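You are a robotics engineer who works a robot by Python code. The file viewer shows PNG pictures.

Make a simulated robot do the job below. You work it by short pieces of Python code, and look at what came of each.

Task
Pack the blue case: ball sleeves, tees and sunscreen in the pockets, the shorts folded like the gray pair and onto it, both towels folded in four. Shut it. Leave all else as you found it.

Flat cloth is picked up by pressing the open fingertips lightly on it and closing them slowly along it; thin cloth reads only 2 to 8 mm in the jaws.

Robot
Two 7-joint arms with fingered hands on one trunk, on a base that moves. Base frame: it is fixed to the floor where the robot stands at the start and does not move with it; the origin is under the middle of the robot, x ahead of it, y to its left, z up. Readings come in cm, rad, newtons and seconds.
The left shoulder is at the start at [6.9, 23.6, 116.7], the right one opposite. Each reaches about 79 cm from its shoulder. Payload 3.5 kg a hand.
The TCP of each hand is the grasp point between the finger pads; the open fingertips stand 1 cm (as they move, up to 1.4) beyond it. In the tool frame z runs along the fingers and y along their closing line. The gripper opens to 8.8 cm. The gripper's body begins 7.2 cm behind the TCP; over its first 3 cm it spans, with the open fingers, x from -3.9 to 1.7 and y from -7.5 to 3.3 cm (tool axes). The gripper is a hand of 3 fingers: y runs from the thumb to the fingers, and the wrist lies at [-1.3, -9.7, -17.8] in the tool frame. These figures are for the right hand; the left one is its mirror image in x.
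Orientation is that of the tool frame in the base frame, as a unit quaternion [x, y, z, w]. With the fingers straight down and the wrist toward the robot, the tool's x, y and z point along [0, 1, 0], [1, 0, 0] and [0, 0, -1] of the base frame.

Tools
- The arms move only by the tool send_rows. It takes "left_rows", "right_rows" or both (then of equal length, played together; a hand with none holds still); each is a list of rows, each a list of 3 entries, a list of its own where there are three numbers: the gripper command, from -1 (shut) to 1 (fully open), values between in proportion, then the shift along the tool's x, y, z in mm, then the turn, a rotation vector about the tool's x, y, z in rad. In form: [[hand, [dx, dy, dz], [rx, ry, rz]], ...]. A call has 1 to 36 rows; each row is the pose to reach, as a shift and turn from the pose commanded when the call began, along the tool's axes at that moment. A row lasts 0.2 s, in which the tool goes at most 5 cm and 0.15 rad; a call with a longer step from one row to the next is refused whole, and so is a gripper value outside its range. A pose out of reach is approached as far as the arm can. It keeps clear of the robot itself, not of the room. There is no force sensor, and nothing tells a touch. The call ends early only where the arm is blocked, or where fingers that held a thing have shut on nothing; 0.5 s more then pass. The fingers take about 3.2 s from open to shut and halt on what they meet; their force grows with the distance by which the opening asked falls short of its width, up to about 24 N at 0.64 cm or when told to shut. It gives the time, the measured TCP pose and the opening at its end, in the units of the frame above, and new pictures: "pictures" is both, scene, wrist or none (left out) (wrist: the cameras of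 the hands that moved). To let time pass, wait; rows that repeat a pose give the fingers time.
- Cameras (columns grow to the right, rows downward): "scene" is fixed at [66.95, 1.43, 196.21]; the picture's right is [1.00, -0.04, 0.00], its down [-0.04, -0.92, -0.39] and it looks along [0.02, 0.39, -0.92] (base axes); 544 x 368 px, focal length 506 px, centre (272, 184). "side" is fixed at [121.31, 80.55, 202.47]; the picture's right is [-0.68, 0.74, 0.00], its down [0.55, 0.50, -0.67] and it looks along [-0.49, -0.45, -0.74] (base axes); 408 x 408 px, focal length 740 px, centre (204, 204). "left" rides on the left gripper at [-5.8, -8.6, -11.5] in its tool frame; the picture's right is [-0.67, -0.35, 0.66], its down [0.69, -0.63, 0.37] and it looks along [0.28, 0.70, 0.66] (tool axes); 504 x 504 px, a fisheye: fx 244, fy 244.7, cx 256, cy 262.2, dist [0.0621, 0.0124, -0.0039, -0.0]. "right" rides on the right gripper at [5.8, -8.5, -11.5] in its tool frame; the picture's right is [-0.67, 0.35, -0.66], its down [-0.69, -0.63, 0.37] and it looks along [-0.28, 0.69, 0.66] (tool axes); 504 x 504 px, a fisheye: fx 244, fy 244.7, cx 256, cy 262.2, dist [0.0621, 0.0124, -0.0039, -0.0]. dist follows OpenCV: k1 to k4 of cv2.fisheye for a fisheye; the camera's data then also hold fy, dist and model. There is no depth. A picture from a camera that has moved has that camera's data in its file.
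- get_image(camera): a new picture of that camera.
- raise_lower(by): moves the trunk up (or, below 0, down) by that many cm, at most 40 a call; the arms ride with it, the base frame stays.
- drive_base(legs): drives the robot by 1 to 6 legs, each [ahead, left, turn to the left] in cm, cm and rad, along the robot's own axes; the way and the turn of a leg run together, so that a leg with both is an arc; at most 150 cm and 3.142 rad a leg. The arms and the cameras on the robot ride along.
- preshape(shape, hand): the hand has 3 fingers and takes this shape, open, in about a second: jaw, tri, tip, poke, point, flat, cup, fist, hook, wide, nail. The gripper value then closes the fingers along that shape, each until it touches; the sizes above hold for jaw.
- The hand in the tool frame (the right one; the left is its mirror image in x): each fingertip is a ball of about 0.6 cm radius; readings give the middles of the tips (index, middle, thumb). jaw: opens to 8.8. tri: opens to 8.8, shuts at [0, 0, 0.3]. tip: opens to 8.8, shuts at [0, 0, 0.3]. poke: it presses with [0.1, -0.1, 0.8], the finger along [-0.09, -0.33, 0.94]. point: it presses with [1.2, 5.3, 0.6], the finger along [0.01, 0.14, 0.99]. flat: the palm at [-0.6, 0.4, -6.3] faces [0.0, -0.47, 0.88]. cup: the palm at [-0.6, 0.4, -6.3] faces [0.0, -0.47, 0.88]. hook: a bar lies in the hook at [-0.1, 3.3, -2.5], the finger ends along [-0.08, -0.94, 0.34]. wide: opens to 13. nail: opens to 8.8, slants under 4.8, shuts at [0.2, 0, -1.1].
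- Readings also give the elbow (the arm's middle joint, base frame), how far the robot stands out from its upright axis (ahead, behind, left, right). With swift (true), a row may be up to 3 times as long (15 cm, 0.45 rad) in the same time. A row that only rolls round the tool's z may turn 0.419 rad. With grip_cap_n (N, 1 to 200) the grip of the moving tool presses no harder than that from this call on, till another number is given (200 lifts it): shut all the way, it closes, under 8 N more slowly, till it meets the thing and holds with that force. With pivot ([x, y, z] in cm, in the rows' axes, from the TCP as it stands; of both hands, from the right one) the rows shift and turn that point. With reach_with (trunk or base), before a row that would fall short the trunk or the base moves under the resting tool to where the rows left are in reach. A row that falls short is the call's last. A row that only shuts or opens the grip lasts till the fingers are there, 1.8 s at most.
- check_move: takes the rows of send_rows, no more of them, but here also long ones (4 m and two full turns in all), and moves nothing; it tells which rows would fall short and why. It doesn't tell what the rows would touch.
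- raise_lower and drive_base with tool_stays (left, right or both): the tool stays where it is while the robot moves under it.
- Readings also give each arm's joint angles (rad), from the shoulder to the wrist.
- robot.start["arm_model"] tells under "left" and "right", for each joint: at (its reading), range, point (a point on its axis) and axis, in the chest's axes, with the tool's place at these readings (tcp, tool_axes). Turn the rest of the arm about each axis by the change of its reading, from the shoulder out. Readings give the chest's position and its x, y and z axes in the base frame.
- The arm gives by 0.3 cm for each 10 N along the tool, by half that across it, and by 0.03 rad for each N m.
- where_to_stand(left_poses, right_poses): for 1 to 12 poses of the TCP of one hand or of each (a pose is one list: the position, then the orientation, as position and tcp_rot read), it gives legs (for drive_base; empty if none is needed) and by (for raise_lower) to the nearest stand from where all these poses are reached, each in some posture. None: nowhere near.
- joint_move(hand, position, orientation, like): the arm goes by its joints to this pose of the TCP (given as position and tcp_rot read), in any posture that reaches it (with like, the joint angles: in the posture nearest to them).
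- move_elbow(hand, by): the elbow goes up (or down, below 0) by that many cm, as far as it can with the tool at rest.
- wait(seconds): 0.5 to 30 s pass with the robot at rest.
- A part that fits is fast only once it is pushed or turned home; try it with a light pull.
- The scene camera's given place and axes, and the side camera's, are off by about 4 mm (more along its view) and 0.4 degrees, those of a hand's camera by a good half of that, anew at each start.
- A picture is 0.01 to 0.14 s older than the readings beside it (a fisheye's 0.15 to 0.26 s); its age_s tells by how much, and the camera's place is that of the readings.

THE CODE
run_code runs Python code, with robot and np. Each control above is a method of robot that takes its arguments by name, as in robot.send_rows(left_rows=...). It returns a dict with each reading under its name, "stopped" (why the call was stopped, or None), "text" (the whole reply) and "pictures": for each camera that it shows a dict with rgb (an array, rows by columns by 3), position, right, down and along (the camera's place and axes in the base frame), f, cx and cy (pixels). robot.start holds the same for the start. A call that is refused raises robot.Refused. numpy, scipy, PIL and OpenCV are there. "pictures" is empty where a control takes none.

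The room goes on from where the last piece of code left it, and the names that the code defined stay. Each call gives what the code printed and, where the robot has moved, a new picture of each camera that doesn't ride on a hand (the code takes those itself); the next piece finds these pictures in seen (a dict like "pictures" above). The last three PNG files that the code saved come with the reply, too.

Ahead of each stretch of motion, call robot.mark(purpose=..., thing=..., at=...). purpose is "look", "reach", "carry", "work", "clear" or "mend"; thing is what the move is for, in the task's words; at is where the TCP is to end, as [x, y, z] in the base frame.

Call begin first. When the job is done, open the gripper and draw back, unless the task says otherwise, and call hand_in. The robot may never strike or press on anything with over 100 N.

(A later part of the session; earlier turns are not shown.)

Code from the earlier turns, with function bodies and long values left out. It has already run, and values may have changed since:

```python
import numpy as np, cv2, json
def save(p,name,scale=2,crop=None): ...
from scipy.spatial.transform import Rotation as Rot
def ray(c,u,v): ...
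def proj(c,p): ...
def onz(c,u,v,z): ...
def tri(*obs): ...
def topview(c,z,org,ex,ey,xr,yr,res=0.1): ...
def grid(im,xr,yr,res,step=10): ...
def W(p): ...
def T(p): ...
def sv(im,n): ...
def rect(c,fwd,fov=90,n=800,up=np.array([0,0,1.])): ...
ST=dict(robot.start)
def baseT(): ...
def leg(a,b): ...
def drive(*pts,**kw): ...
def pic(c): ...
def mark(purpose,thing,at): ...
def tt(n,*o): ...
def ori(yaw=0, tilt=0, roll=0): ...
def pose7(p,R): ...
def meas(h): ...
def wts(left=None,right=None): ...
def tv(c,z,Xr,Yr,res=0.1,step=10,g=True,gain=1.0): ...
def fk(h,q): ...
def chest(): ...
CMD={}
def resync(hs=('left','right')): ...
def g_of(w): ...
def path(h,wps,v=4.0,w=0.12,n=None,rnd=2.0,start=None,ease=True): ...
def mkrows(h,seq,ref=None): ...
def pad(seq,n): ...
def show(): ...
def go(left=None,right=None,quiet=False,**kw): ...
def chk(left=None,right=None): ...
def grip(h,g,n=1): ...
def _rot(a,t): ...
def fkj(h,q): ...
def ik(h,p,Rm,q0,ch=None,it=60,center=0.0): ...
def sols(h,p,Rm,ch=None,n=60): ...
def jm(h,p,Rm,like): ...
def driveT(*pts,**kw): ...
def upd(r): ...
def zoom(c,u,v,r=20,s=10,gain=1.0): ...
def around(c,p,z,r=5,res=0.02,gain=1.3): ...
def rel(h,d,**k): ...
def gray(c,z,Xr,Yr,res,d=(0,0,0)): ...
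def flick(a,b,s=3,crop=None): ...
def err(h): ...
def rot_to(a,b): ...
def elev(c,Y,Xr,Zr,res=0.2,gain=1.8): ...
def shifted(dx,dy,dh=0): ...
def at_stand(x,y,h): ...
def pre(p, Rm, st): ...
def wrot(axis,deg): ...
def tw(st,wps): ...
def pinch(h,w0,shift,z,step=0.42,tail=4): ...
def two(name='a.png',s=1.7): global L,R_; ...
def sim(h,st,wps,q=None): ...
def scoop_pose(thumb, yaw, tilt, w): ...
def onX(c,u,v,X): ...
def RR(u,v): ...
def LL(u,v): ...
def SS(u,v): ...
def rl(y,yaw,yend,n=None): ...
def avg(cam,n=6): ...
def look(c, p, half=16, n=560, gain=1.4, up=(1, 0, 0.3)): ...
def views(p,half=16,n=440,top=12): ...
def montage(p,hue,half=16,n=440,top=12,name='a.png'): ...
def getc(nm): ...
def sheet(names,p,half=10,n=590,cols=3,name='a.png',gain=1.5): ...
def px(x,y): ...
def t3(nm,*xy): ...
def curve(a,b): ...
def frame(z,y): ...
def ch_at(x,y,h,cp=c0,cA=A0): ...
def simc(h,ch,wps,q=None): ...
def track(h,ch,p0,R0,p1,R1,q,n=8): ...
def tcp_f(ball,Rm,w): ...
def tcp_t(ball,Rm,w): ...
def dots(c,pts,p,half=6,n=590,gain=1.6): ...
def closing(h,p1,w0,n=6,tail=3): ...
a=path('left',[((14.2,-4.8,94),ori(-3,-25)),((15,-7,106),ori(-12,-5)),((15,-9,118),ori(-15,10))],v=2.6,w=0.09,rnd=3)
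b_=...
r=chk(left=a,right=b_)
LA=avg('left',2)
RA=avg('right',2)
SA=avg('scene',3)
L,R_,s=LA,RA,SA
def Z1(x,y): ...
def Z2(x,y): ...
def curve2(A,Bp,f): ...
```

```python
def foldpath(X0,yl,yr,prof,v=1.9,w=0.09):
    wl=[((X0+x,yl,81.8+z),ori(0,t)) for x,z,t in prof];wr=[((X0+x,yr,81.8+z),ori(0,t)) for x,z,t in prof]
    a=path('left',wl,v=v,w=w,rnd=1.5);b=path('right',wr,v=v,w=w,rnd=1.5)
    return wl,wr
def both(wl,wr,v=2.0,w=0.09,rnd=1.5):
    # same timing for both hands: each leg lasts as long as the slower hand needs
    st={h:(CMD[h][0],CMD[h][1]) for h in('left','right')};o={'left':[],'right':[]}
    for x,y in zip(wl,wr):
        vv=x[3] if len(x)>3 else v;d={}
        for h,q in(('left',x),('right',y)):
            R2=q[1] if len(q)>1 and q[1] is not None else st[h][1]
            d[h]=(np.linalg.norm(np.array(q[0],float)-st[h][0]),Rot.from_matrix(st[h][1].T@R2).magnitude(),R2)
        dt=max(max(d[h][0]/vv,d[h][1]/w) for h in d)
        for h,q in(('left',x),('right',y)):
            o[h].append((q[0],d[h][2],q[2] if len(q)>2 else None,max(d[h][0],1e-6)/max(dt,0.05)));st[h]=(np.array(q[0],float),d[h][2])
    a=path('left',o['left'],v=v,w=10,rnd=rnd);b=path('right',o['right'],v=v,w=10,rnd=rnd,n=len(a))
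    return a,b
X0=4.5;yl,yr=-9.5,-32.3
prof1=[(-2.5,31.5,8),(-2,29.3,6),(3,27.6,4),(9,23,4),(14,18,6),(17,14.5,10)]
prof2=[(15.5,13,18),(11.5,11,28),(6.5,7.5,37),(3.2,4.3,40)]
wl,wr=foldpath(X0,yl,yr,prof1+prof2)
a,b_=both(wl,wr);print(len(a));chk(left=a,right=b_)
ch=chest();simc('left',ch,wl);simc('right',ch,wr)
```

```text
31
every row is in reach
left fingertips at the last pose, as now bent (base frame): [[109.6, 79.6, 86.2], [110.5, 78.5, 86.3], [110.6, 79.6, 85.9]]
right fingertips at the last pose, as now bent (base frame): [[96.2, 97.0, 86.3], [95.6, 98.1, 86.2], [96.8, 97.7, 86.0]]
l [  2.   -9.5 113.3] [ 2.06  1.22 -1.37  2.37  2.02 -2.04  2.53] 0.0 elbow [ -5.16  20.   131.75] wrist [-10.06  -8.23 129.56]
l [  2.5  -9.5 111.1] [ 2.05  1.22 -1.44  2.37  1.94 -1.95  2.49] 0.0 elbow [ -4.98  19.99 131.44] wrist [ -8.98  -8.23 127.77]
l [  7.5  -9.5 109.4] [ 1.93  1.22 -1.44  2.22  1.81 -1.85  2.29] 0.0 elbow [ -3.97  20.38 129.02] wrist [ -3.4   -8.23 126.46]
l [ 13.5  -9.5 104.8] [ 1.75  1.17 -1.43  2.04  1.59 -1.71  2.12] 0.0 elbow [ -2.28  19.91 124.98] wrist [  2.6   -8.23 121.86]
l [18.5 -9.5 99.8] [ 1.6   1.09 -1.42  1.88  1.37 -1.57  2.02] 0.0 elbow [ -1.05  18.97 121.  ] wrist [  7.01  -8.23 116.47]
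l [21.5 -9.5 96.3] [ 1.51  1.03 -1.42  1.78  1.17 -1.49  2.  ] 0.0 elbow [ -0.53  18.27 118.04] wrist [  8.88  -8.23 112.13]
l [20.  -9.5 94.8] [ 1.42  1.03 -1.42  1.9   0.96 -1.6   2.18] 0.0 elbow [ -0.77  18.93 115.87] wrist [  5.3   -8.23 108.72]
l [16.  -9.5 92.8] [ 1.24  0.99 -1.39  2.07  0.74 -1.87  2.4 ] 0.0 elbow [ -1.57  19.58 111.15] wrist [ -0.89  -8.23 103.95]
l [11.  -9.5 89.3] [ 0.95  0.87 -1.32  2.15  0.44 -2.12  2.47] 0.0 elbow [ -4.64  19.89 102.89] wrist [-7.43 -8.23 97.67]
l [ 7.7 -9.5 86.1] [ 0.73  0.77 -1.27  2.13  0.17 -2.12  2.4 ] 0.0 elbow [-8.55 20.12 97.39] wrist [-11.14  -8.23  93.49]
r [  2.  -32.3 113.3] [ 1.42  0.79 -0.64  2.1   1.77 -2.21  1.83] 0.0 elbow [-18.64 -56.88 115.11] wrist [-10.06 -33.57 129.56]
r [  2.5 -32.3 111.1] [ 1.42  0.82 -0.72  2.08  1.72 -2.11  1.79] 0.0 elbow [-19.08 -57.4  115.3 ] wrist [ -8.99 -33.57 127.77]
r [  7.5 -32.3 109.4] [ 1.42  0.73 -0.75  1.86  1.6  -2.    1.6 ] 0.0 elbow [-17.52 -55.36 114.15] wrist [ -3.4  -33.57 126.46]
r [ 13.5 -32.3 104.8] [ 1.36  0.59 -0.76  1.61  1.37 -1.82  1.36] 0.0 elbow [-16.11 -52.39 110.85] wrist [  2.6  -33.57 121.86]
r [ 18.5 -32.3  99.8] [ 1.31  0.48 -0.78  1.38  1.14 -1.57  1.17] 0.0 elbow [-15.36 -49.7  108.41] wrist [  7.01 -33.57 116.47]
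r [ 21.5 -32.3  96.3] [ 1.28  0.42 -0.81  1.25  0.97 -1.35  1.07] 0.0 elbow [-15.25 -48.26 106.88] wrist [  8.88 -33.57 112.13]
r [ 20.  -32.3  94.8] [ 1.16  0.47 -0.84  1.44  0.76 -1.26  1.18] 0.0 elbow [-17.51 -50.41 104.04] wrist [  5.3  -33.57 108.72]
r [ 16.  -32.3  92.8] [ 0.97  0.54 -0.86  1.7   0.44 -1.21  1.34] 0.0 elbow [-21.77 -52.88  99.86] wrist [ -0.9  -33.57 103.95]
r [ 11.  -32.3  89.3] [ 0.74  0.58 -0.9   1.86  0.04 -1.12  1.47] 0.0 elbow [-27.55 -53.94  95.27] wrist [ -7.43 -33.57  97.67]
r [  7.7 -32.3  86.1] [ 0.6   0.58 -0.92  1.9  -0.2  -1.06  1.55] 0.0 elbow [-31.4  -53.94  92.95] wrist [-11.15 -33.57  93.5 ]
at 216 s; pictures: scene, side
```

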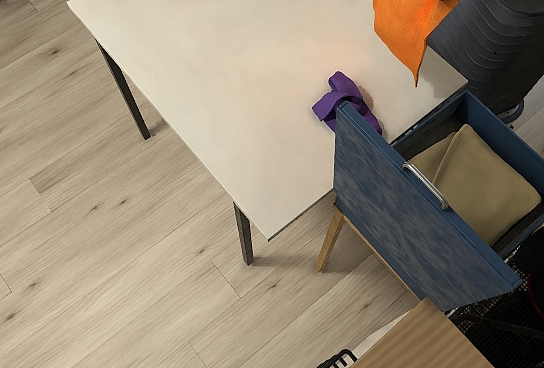

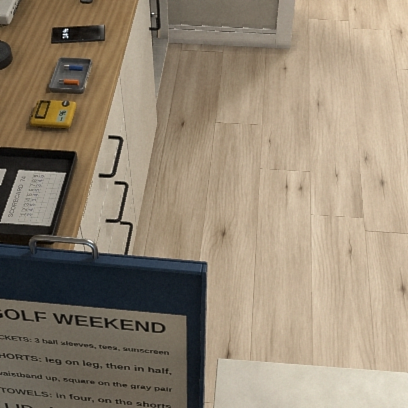

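```python
mark('work','orange towel',(21.5,-9.5,96.3))
prof1=[(-2.0,32.2,8),(-1.3,29.8,6),(3,27.9,4),(9,23.3,4),(14,18.4,6),(17,15,10)]
wl,wr=foldpath(X0,yl,yr,prof1);a,b_=both(wl,wr)
go(left=a,right=b_)
def look3(z,Xr,Yr,res=0.07,name='b.png',gain=1.4):
    global s
    s=pic('scene');sv(np.hstack([tv(c,z,Xr,Yr,res,5,gain=gain) for c in (L,s,R_)]),name)
two();look3(82,(-3,30),(-41,0))
```

```text
left [21.58 -9.54 96.78] z-axis [ 0.18 -0.   -0.98] y-axis [ 0.98 -0.    0.18] w 0.22 elbow [ -0.94  18.83 115.8 ] err [ 0.08 -0.04 -0.02]
right [ 21.47 -32.4   96.72] z-axis [ 0.17 -0.   -0.99] y-axis [ 0.99 -0.    0.17] w 0.44 elbow [-15.81 -46.59 104.7 ] err [-0.03 -0.1  -0.08]
at 221 s; pictures: scene, side, a.png, b.png
```

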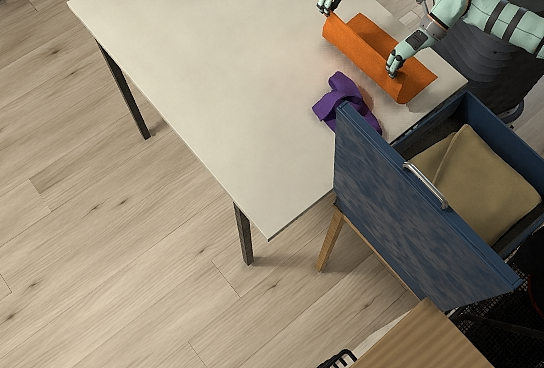

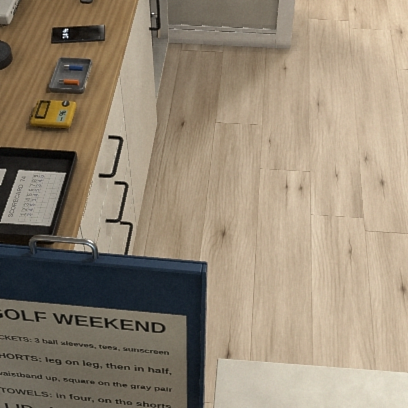

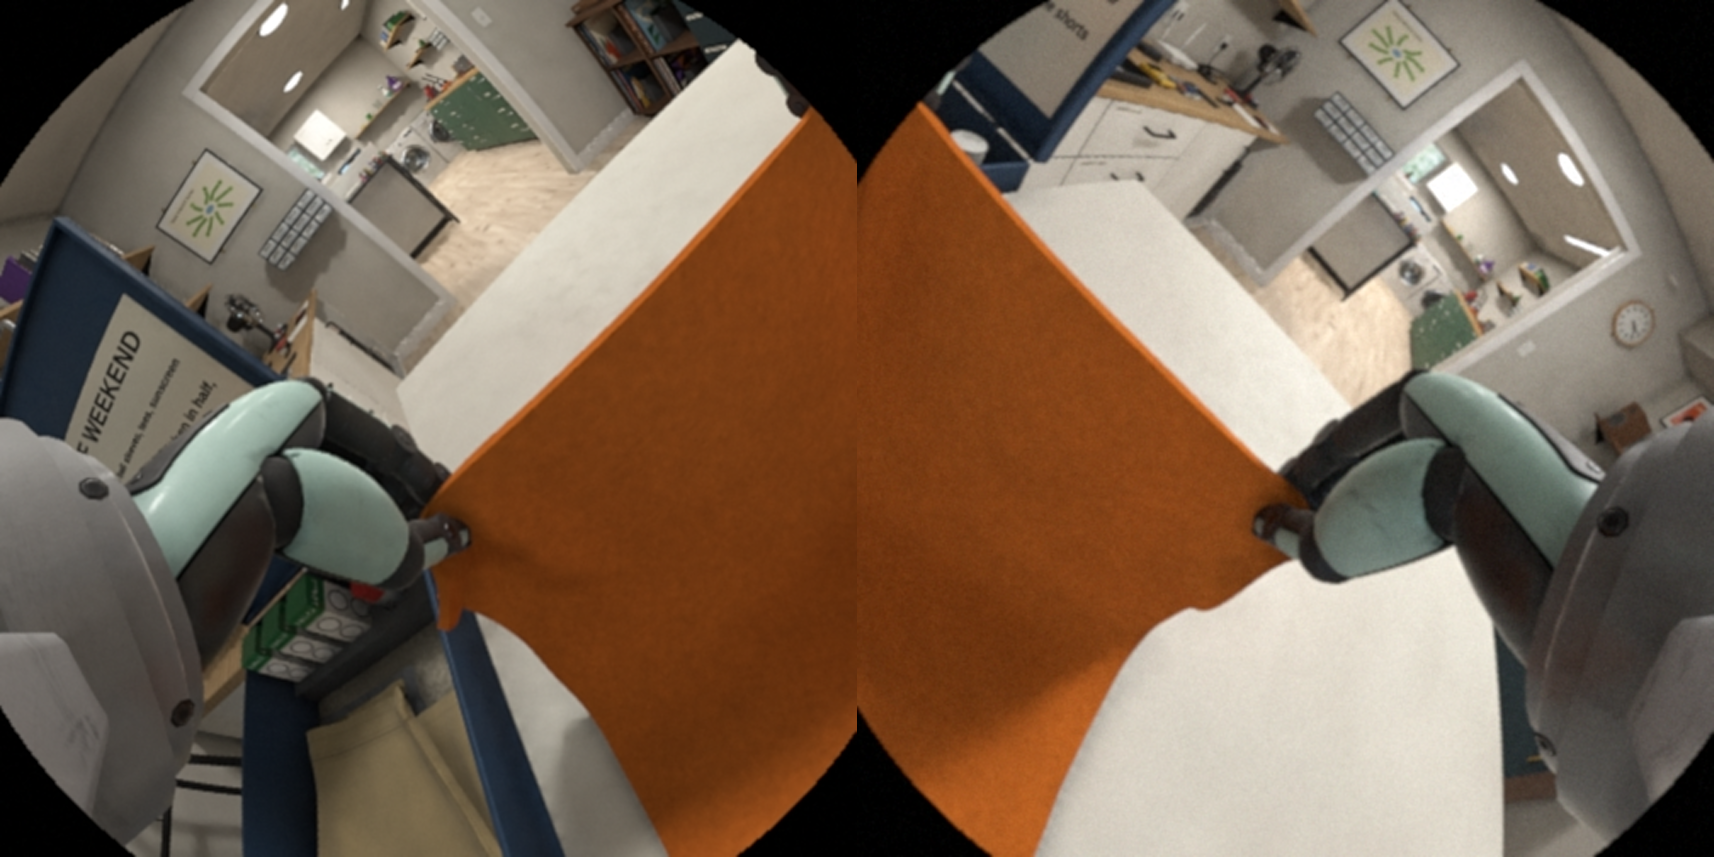

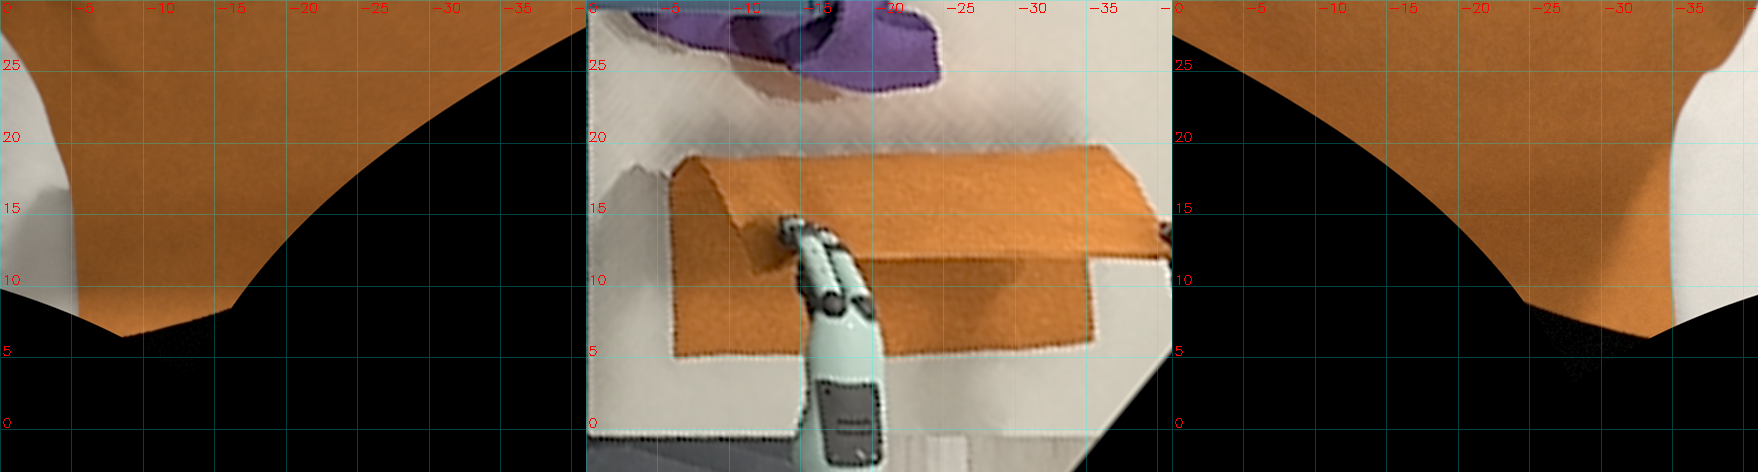

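```python
mark('work','orange towel',(6.6,-9.8,84.8))
prof2=[(15.5,13.3,18),(11.5,11.2,28),(6.5,7.5,37),(3.2,4.4,40),(2.1,3.0,40)]
wl=[((4.5+x,-9.5-0.3*min(1,i/2),81.8+z),ori(0,t)) for i,(x,z,t) in enumerate(prof2)]
wr=[((4.5+x+0.75*min(1,(i+1)/3),-32.3-0.4*min(1,i/2),81.8+z),ori(0,t)) for i,(x,z,t) in enumerate(prof2)]
a,b_=both(wl,wr,v=1.8)
go(left=a,right=b_)
two();look3(82,(-3,30),(-41,0))
```

```text
left [ 6.64 -9.91 84.8 ] z-axis [ 0.64  0.   -0.77] y-axis [ 0.77 -0.    0.64] w 0.22 elbow [-7.02 18.92 98.7 ] err [ 0.04 -0.11  0.  ]
right [  7.37 -32.77  84.76] z-axis [ 0.64  0.   -0.77] y-axis [ 0.77 -0.    0.64] w 0.22 elbow [-34.88 -50.7   89.7 ] err [ 0.02 -0.07 -0.04]
at 225 s; pictures: scene, side, a.png, b.png
```

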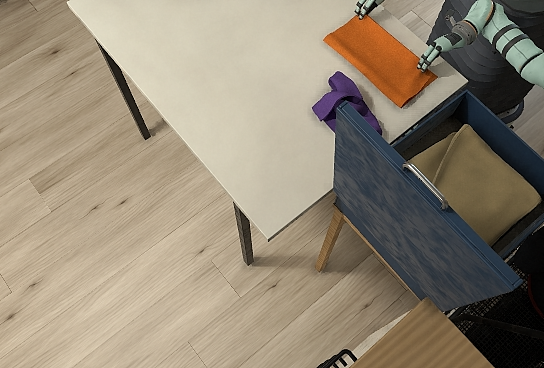

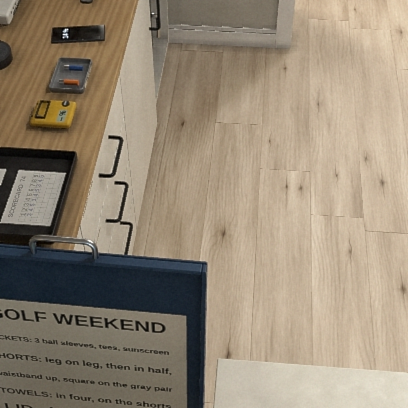

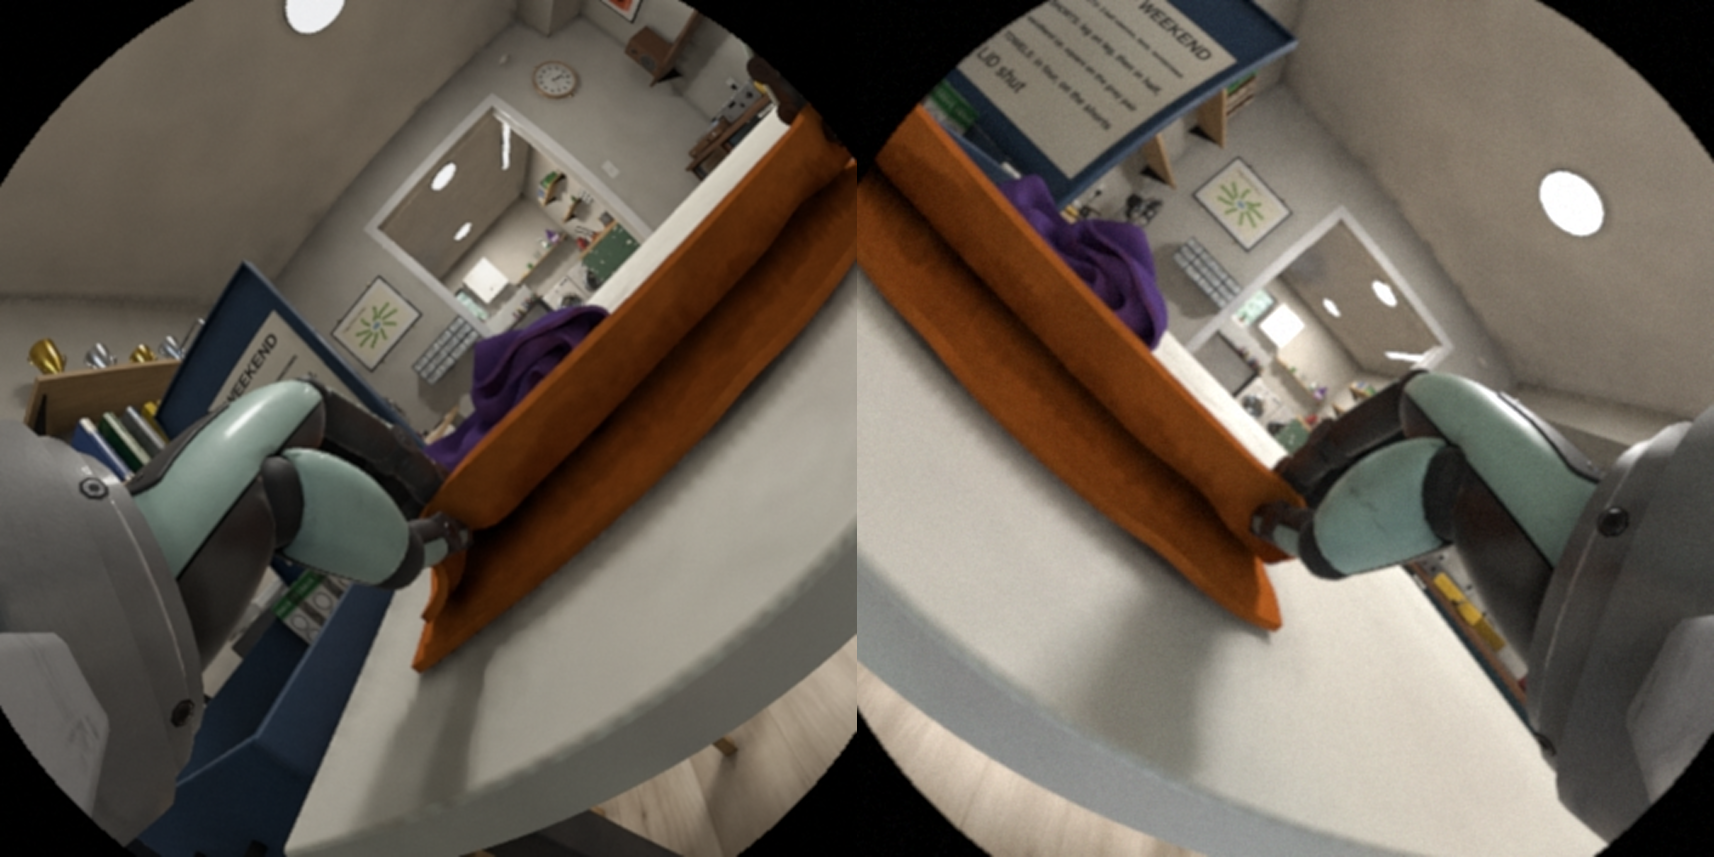

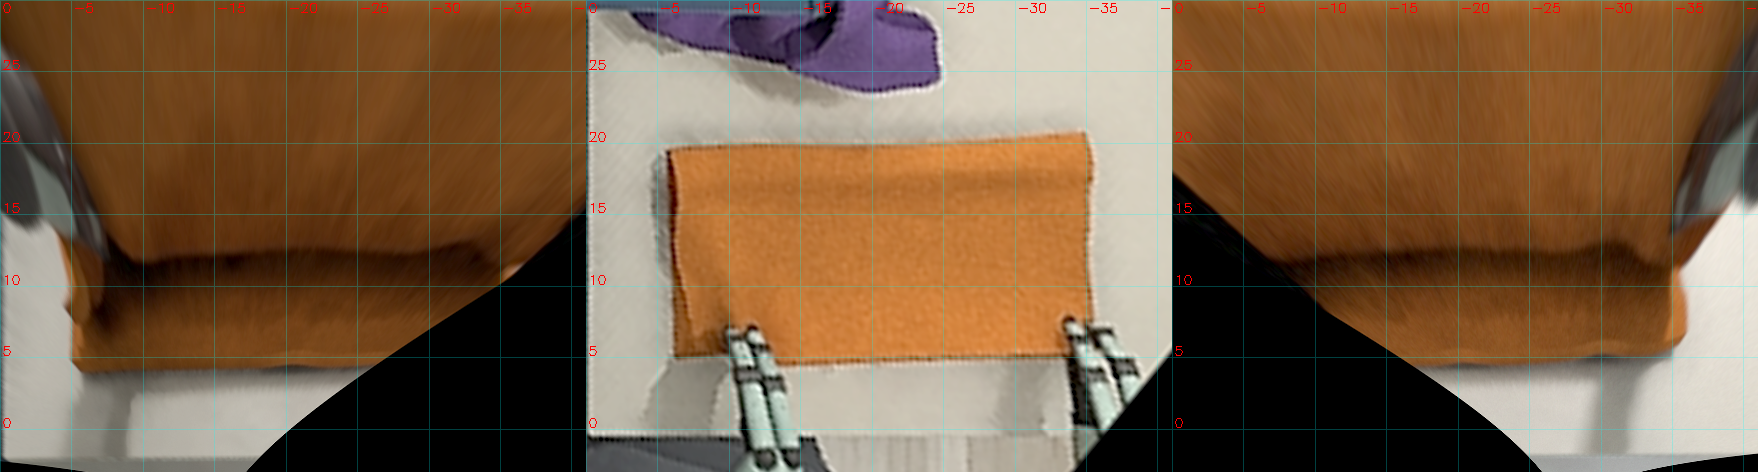

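```python
def release_fold(h,p,away,n=9):
    Rm=CMD[h][1];p=np.array(p,float)
    s1=[(-1,(CMD[h][0]+p)/2,Rm),(-1,p,Rm),(g_of(1.6),p,Rm),(g_of(2.2),p+[0,0,0.1],Rm),(g_of(2.2),p+[-0.2,0,0.15],Rm),(g_of(2.2),p+[-0.8,0,0.2],Rm),(g_of(2.2),p+[-1.8,0,0.4],Rm),(g_of(2.2),p+[-3,0,1.2],Rm)]
    return s1+path(h,away,v=3.5,w=0.12,start=(s1[-1][1],Rm,s1[-1][0]),n=n)
mark('clear','orange towel',(11,-18,95))
a=release_fold('left',(5.9,-9.8,84.3),[((2,-10.5,90),ori(-10,25),g_of(3)),((11,-19,95),ori(-80,0),g_of(6))],n=16)
b_=release_fold('right',(6.6,-32.7,84.3),[((2,-34,90),ori(0,28),g_of(3)),((3,-42,97),ori(0,15),g_of(3.4))],n=16)
r=chk(left=a,right=b_)
simc('left',chest(),[((11,-19,95),ori(-80,0)),((12.5,-20.4,83),ori(-90,0)),((14,-15,102),ori(-75,5)),((22,10,102),ori(-30,15)),((24,27,92),ori(0,25)),((12,27,81.5),ori(0,10))])
```

```text
every row is in reach
left fingertips at the last pose, as now bent (base frame): [[102.0, 85.9, 94.6], [101.0, 84.9, 94.7], [102.2, 85.0, 94.9]]
right fingertips at the last pose, as now bent (base frame): [[94.3, 107.4, 96.8], [93.6, 108.7, 96.8], [94.8, 108.1, 96.9]]
l [ 11 -19  95] [ 2.23  0.71 -2.5   1.67  0.36  0.34  1.52] 0.0 elbow [ -3.06   5.91 133.04] wrist [ 10.56  -9.24 112.77]
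l [ 12.5 -20.4  83. ] [ 1.82  0.61 -2.31  1.34  0.08  0.43  1.43] 0.0 elbow [  0.77   4.83 121.15] wrist [ 13.77 -10.71 100.77]
l [ 14 -15 102] [ 2.28  0.96 -2.43  1.69 -0.05  0.42  1.83] 0.0 elbow [ -4.62  13.09 134.72] wrist [ 12.33  -3.86 118.86]
l [ 22  10 102] [ 2.27  1.58 -2.54  1.75 -1.06  0.16  2.97] 0.63 elbow [-11.99  29.34 130.07] wrist [ 11.08  18.69 116.64]
l [24 27 92] [ 1.52  1.7  -2.09  1.65 -0.23 -0.45  2.52] 0.0 elbow [-13.38  33.07 122.94] wrist [  7.71  28.27 104.02]
l [12.  27.  81.5] [ 1.17  1.74 -1.97  1.85 -0.17 -0.51  2.45] 0.0 elbow [-15.5   34.7  121.05] wrist [-0.63 28.27 97.33]
at 225 s; pictures: scene, side
```

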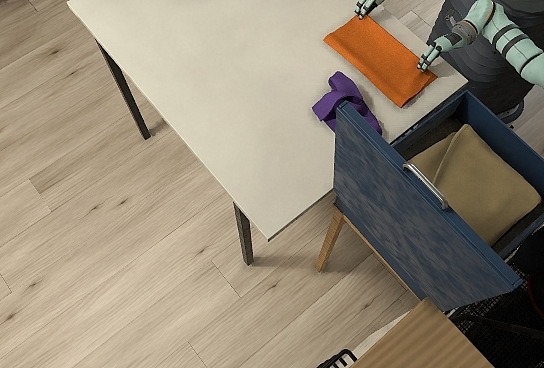

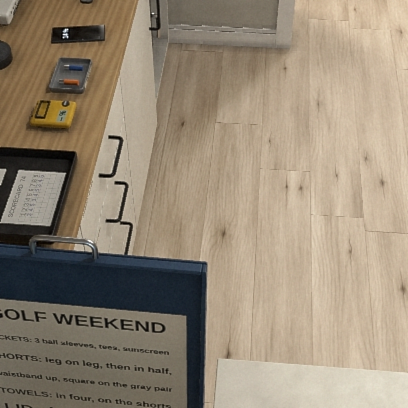

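```python
def simrows(h,rows,ch=None,q=None,every=3):
    q=np.array(ST[h+'_joint angles'] if q is None else q,float);ch=chest() if ch is None else ch
    for i,(g,p,Rm) in enumerate(rows):
        q,e,pts=ik(h,p,Rm,q,ch,center=0.02)
        if i%every==0 or i==len(rows)-1: print(h[0],p,q,round(e,2),'el',pts[3])
    return q
rest=path('left',[((12.5,-20.4,83),ori(-90,0)),((13,-19,100),ori(-85,5)),((22,10,102),ori(-30,15)),((24,27,92),ori(0,25)),((12,27,81.5),ori(0,10))],start=(a[-1][1],a[-1][2],0))
simrows('left',a+rest)
```

```text
l [ 6.25 -9.8  84.55] [ 0.77  0.76 -1.37  2.11  0.21 -2.2   2.52] 0.0 el [-8.21 19.31 97.54]
l [ 5.9 -9.8 84.4] [ 0.64  0.72 -1.24  2.11  0.06 -2.09  2.35] 0.0 el [-10.91  19.94  95.1 ]
l [ 4.1 -9.8 84.7] [ 0.52  0.67 -1.16  2.15 -0.05 -2.06  2.23] 0.0 el [-13.8   20.18  92.88]
l [  2.43 -10.17  87.87] [ 0.47  0.68 -1.    2.34  0.12 -2.02  1.99] 0.0 el [-14.79  20.92  92.58]
l [  3.2  -11.63  90.67] [ 0.56  0.76 -0.82  2.41  0.51 -1.88  1.71] 0.0 el [-11.77  21.91  95.5 ]
l [  5.44 -13.75  91.91] [ 0.74  0.9  -0.8   2.3   0.79 -1.54  1.38] 0.0 el [ -7.78  23.07 100.98]
l [  7.68 -15.86  93.15] [ 0.93  0.96 -0.84  2.11  1.13 -1.26  0.94] 0.0 el [ -4.79  22.27 105.54]
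l [  9.92 -17.98  94.4 ] [ 1.11  0.92 -0.9   1.84  1.57 -1.19  0.41] 0.0 el [ -2.2   19.18 108.61]
l [ 11.26 -19.25  92.89] [ 1.15  0.83 -0.91  1.63  1.78 -1.24  0.11] 0.0 el [ -1.34  16.28 108.12]
l [ 12.55 -20.26  84.74] [ 1.05  0.67 -0.9   1.38  1.79 -1.19 -0.27] 0.0 el [ -2.43  13.33 103.45]
l [ 12.89 -19.3   96.32] [ 1.17  0.82 -0.82  1.56  1.91 -1.29 -0.05] 0.0 el [ -1.08  16.01 108.73]
l [ 15.22 -11.86 100.49] [ 1.09  1.06 -0.72  1.73  1.86 -1.21  0.13] 0.0 el [ -3.46  22.96 110.96]
l [ 18.46  -1.41 101.21] [ 0.89  1.32 -0.6   1.81  1.74 -1.02  0.28] 0.0 el [ -8.5   29.89 112.9 ]
l [ 21.67   9.03 101.85] [ 0.69  1.52 -0.5   1.79  1.61 -0.82  0.45] 0.0 el [-13.08  33.75 115.84]
l [23.07 19.1  96.64] [ 0.35  1.6  -0.41  1.75  1.08 -0.53  0.86] 0.0 el [-16.9   35.89 115.87]
l [22.12 27.   90.36] [ 0.06  1.44 -0.2   1.67  0.67 -0.55  1.18] 0.0 el [-20.01  36.81 110.7 ]
l [13.32 27.   82.66] [-0.19  1.43 -0.17  1.81  0.64 -0.58  1.26] 0.0 el [-23.7   37.97 110.69]
l [12.  27.  81.5] [-0.22  1.43 -0.17  1.82  0.64 -0.59  1.26] 0.0 el [-24.17  38.07 110.57]
at 225 s; pictures: none, as the robot has not moved
```

```python
go(left=a,right=b_)
two();look3(82.4,(-3,30),(-41,0))
print(ST['left_joint angles'])
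```

```text
left [ 11.06 -19.08  94.97] z-axis [ 0. -0. -1.] y-axis [ 0.18 -0.98  0.  ] w 5.83 elbow [ -0.19  17.   118.6 ] err [ 0.06 -0.08 -0.03]
right [  3.06 -42.11  96.9 ] z-axis [ 0.26  0.   -0.97] y-axis [ 0.97 -0.    0.26] w 3.43 elbow [-30.95 -59.08  98.3 ] err [ 0.06 -0.11 -0.1 ]
[1.539, 0.997, -1.433, 1.702, 1.922, -0.843, 0.073]
at 231 s; pictures: scene, side, a.png, b.png
```

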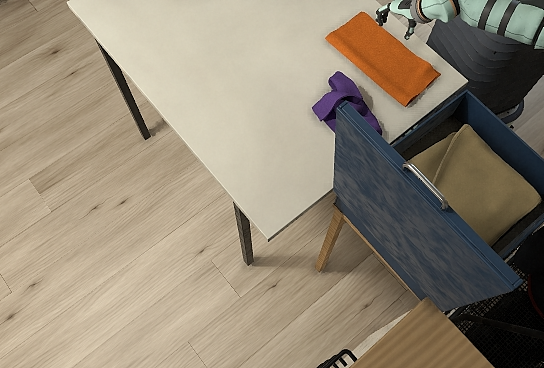

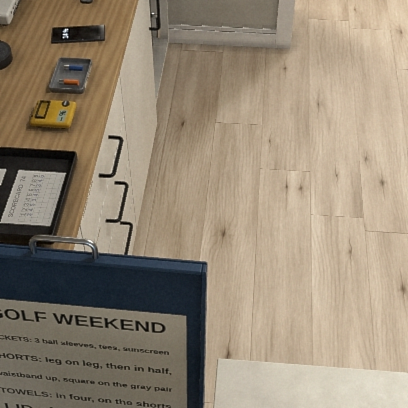

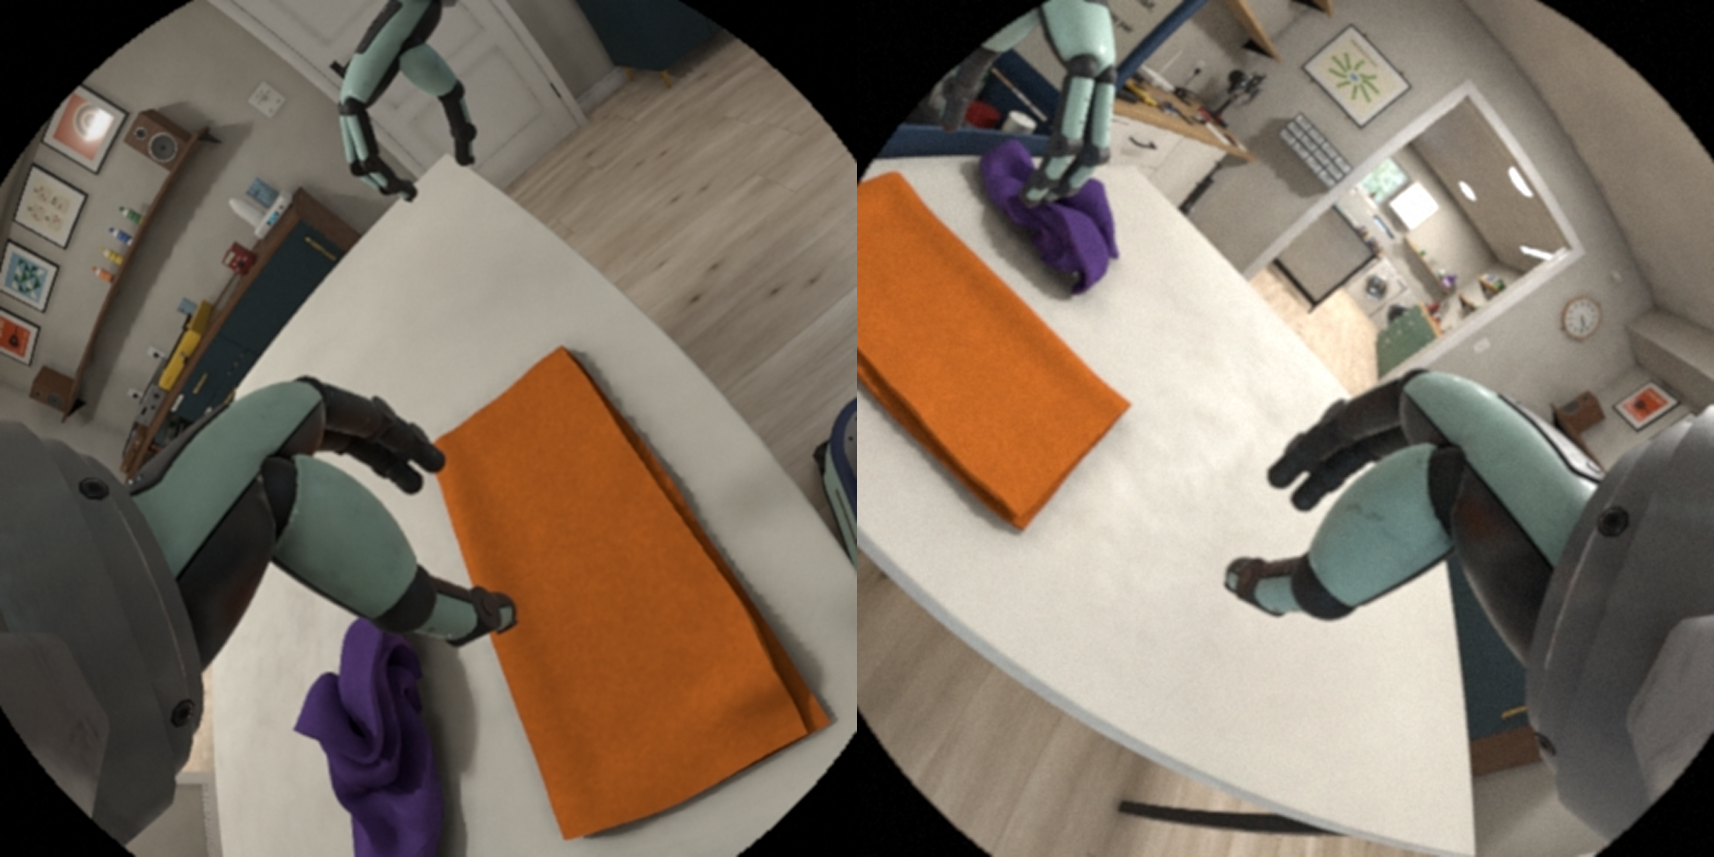

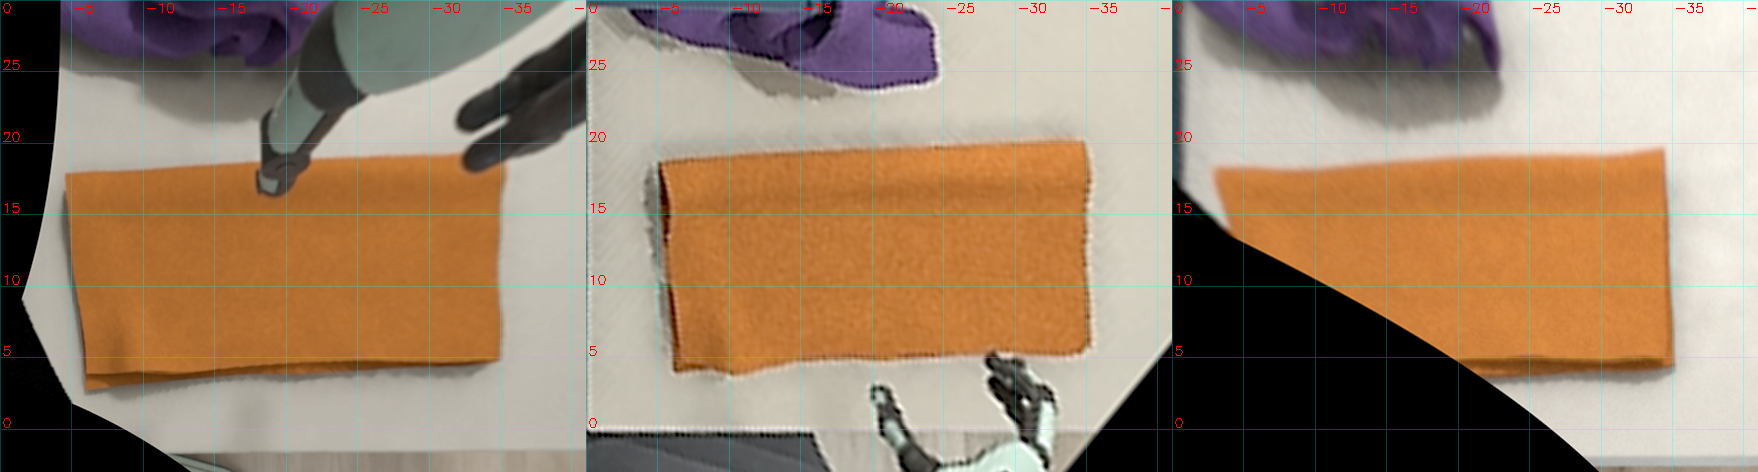

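```python
P35=dict(L=L,R=R_,S=s)
mark('reach','orange towel',(11.7,-20.1,82.85))
a=path('left',[((11.7,-20.1,86),ori(-87),g_of(5.5),3),((11.7,-20.1,83.8),None,None,1.2),((11.7,-20.1,82.85),None,None,0.45)],v=3,rnd=0.5)
go(left=a)
L=pic('left');save(L,'a.png',1.7)
```

```text
left [ 11.72 -20.21  83.35] z-axis [ 0. -0. -1.] y-axis [ 0.05 -1.    0.01] w 5.39 elbow [ -0.13  13.94 110.4 ] err [ 0.02 -0.11  0.5 ]
right [  2.97 -42.09  96.92] z-axis [ 0.26 -0.   -0.97] y-axis [ 0.97 -0.    0.26] w 3.43 elbow [-30.95 -59.08  98.2 ] err [-0.03 -0.09 -0.08]
at 233 s; pictures: scene, side, a.png
```

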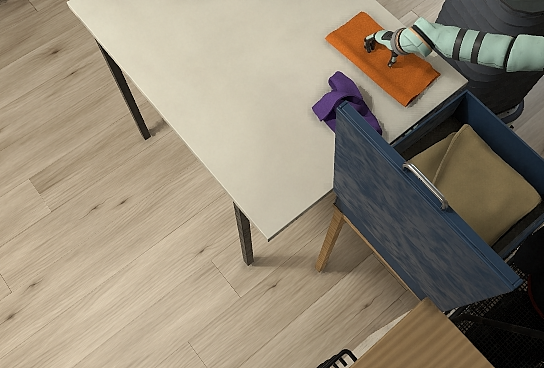

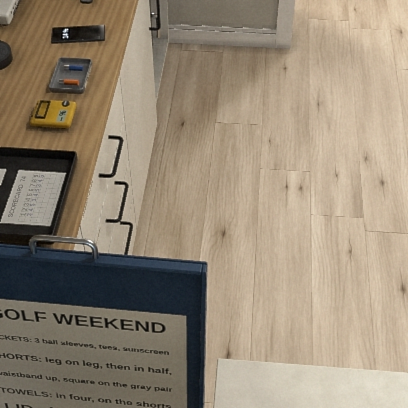

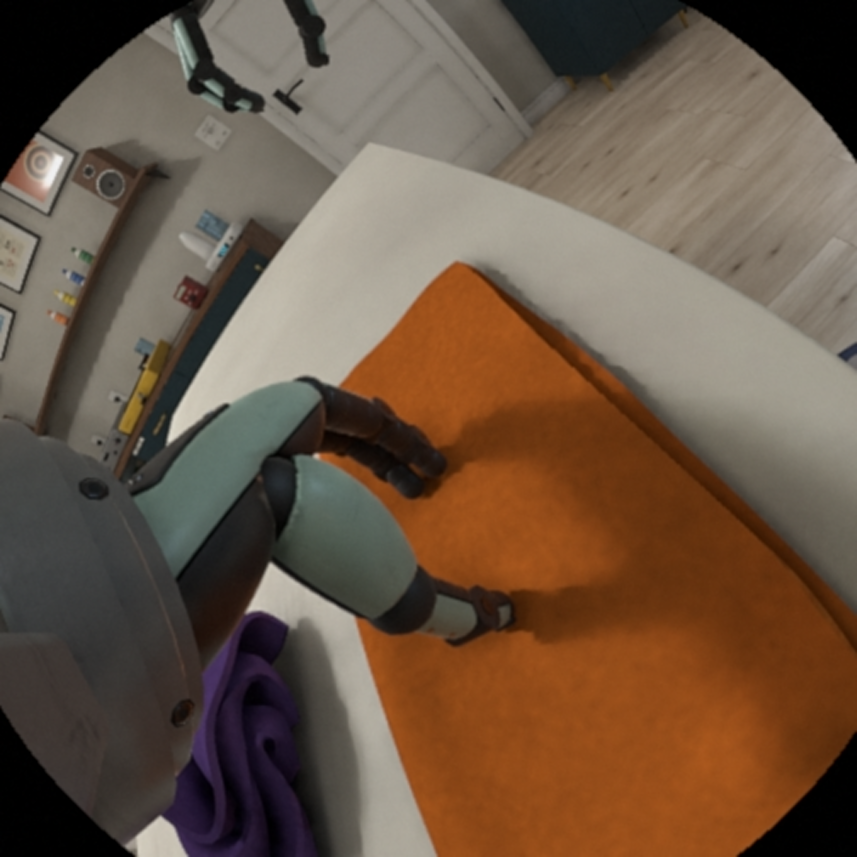

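```python
go(left=pinch('left',5.4,(0,0,0),83.0))
two();look3(82.4,(-3,30),(-41,0))
```

```text
left [ 11.64 -20.35  83.35] z-axis [ 0. -0. -1.] y-axis [ 0.05 -1.    0.  ] w 1.21 elbow [ -0.05  13.88 110.4 ] err [-0.06 -0.25  0.35]
right [  2.95 -42.13  96.95] z-axis [ 0.26 -0.   -0.97] y-axis [ 0.97 -0.    0.26] w 3.43 elbow [-30.95 -59.08  98.2 ] err [-0.05 -0.13 -0.05]
at 237 s; pictures: scene, side, a.png, b.png
```

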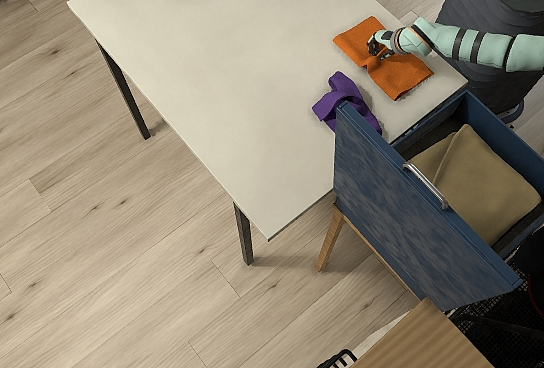

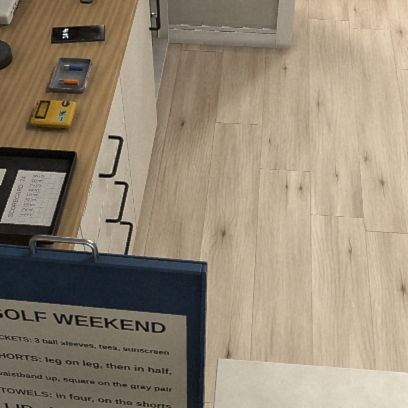

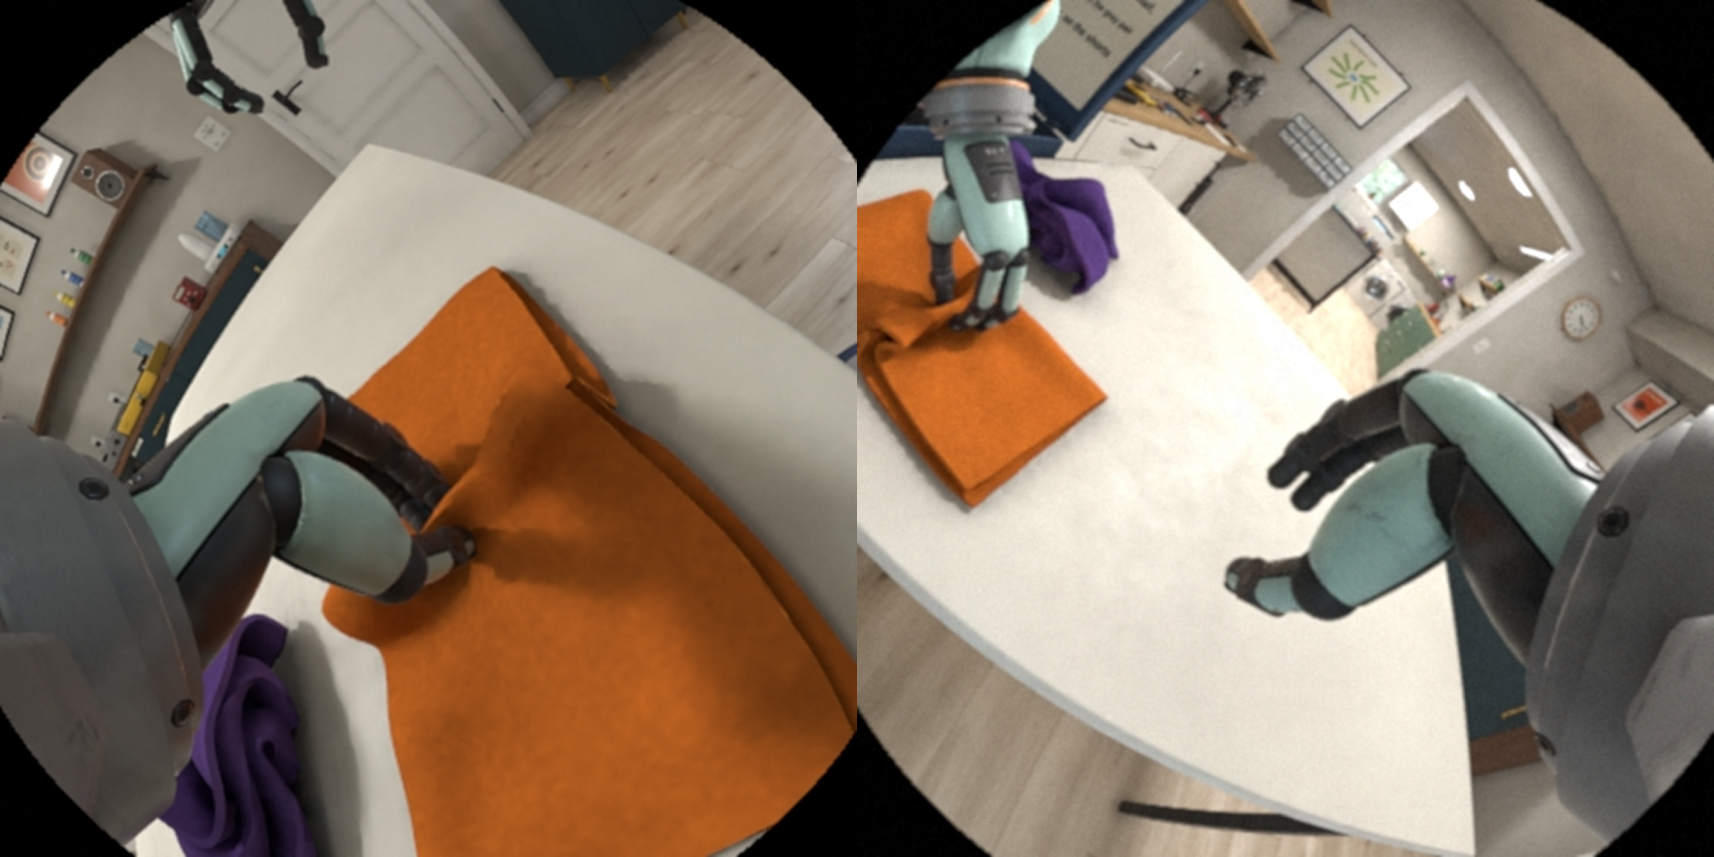

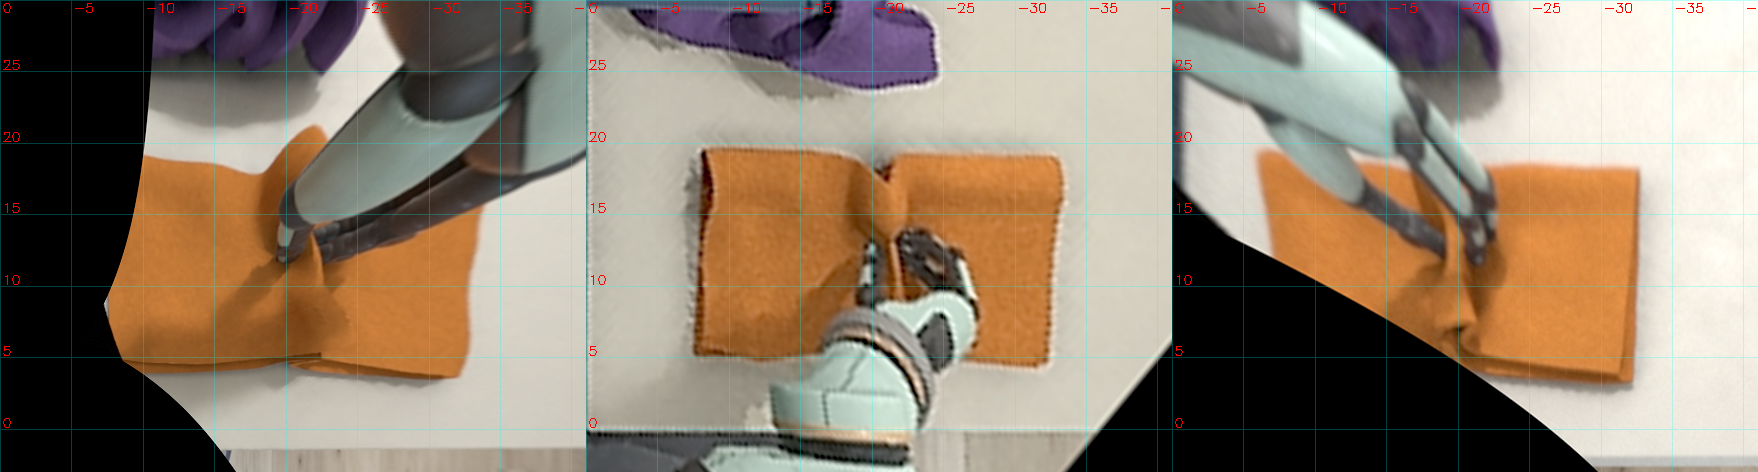

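```python
mark('carry','orange towel',(15,-14,103))
a=path('left',[((11.7,-20.1,86),None,None,1.3),((11.9,-20,96),ori(-85,0),None,2.2),((15,-14,103),ori(-65,5))],v=2.5,rnd=2)
go(left=a)
two();s=pic('scene');save(s,'b.png',4,(300,0,500,160))
```

```text
left [ 14.98 -14.03 102.92] z-axis [ 0.04 -0.08 -1.  ] y-axis [ 0.42 -0.9   0.08] w 0.44 elbow [ -2.7  21.8 122.6] err [-0.02 -0.03 -0.08]
right [  3.06 -42.07  96.92] z-axis [ 0.26 -0.   -0.97] y-axis [ 0.97 -0.    0.26] w 3.43 elbow [-30.95 -59.08  98.2 ] err [ 0.06 -0.07 -0.08]
at 242 s; pictures: scene, side, a.png, b.png
```

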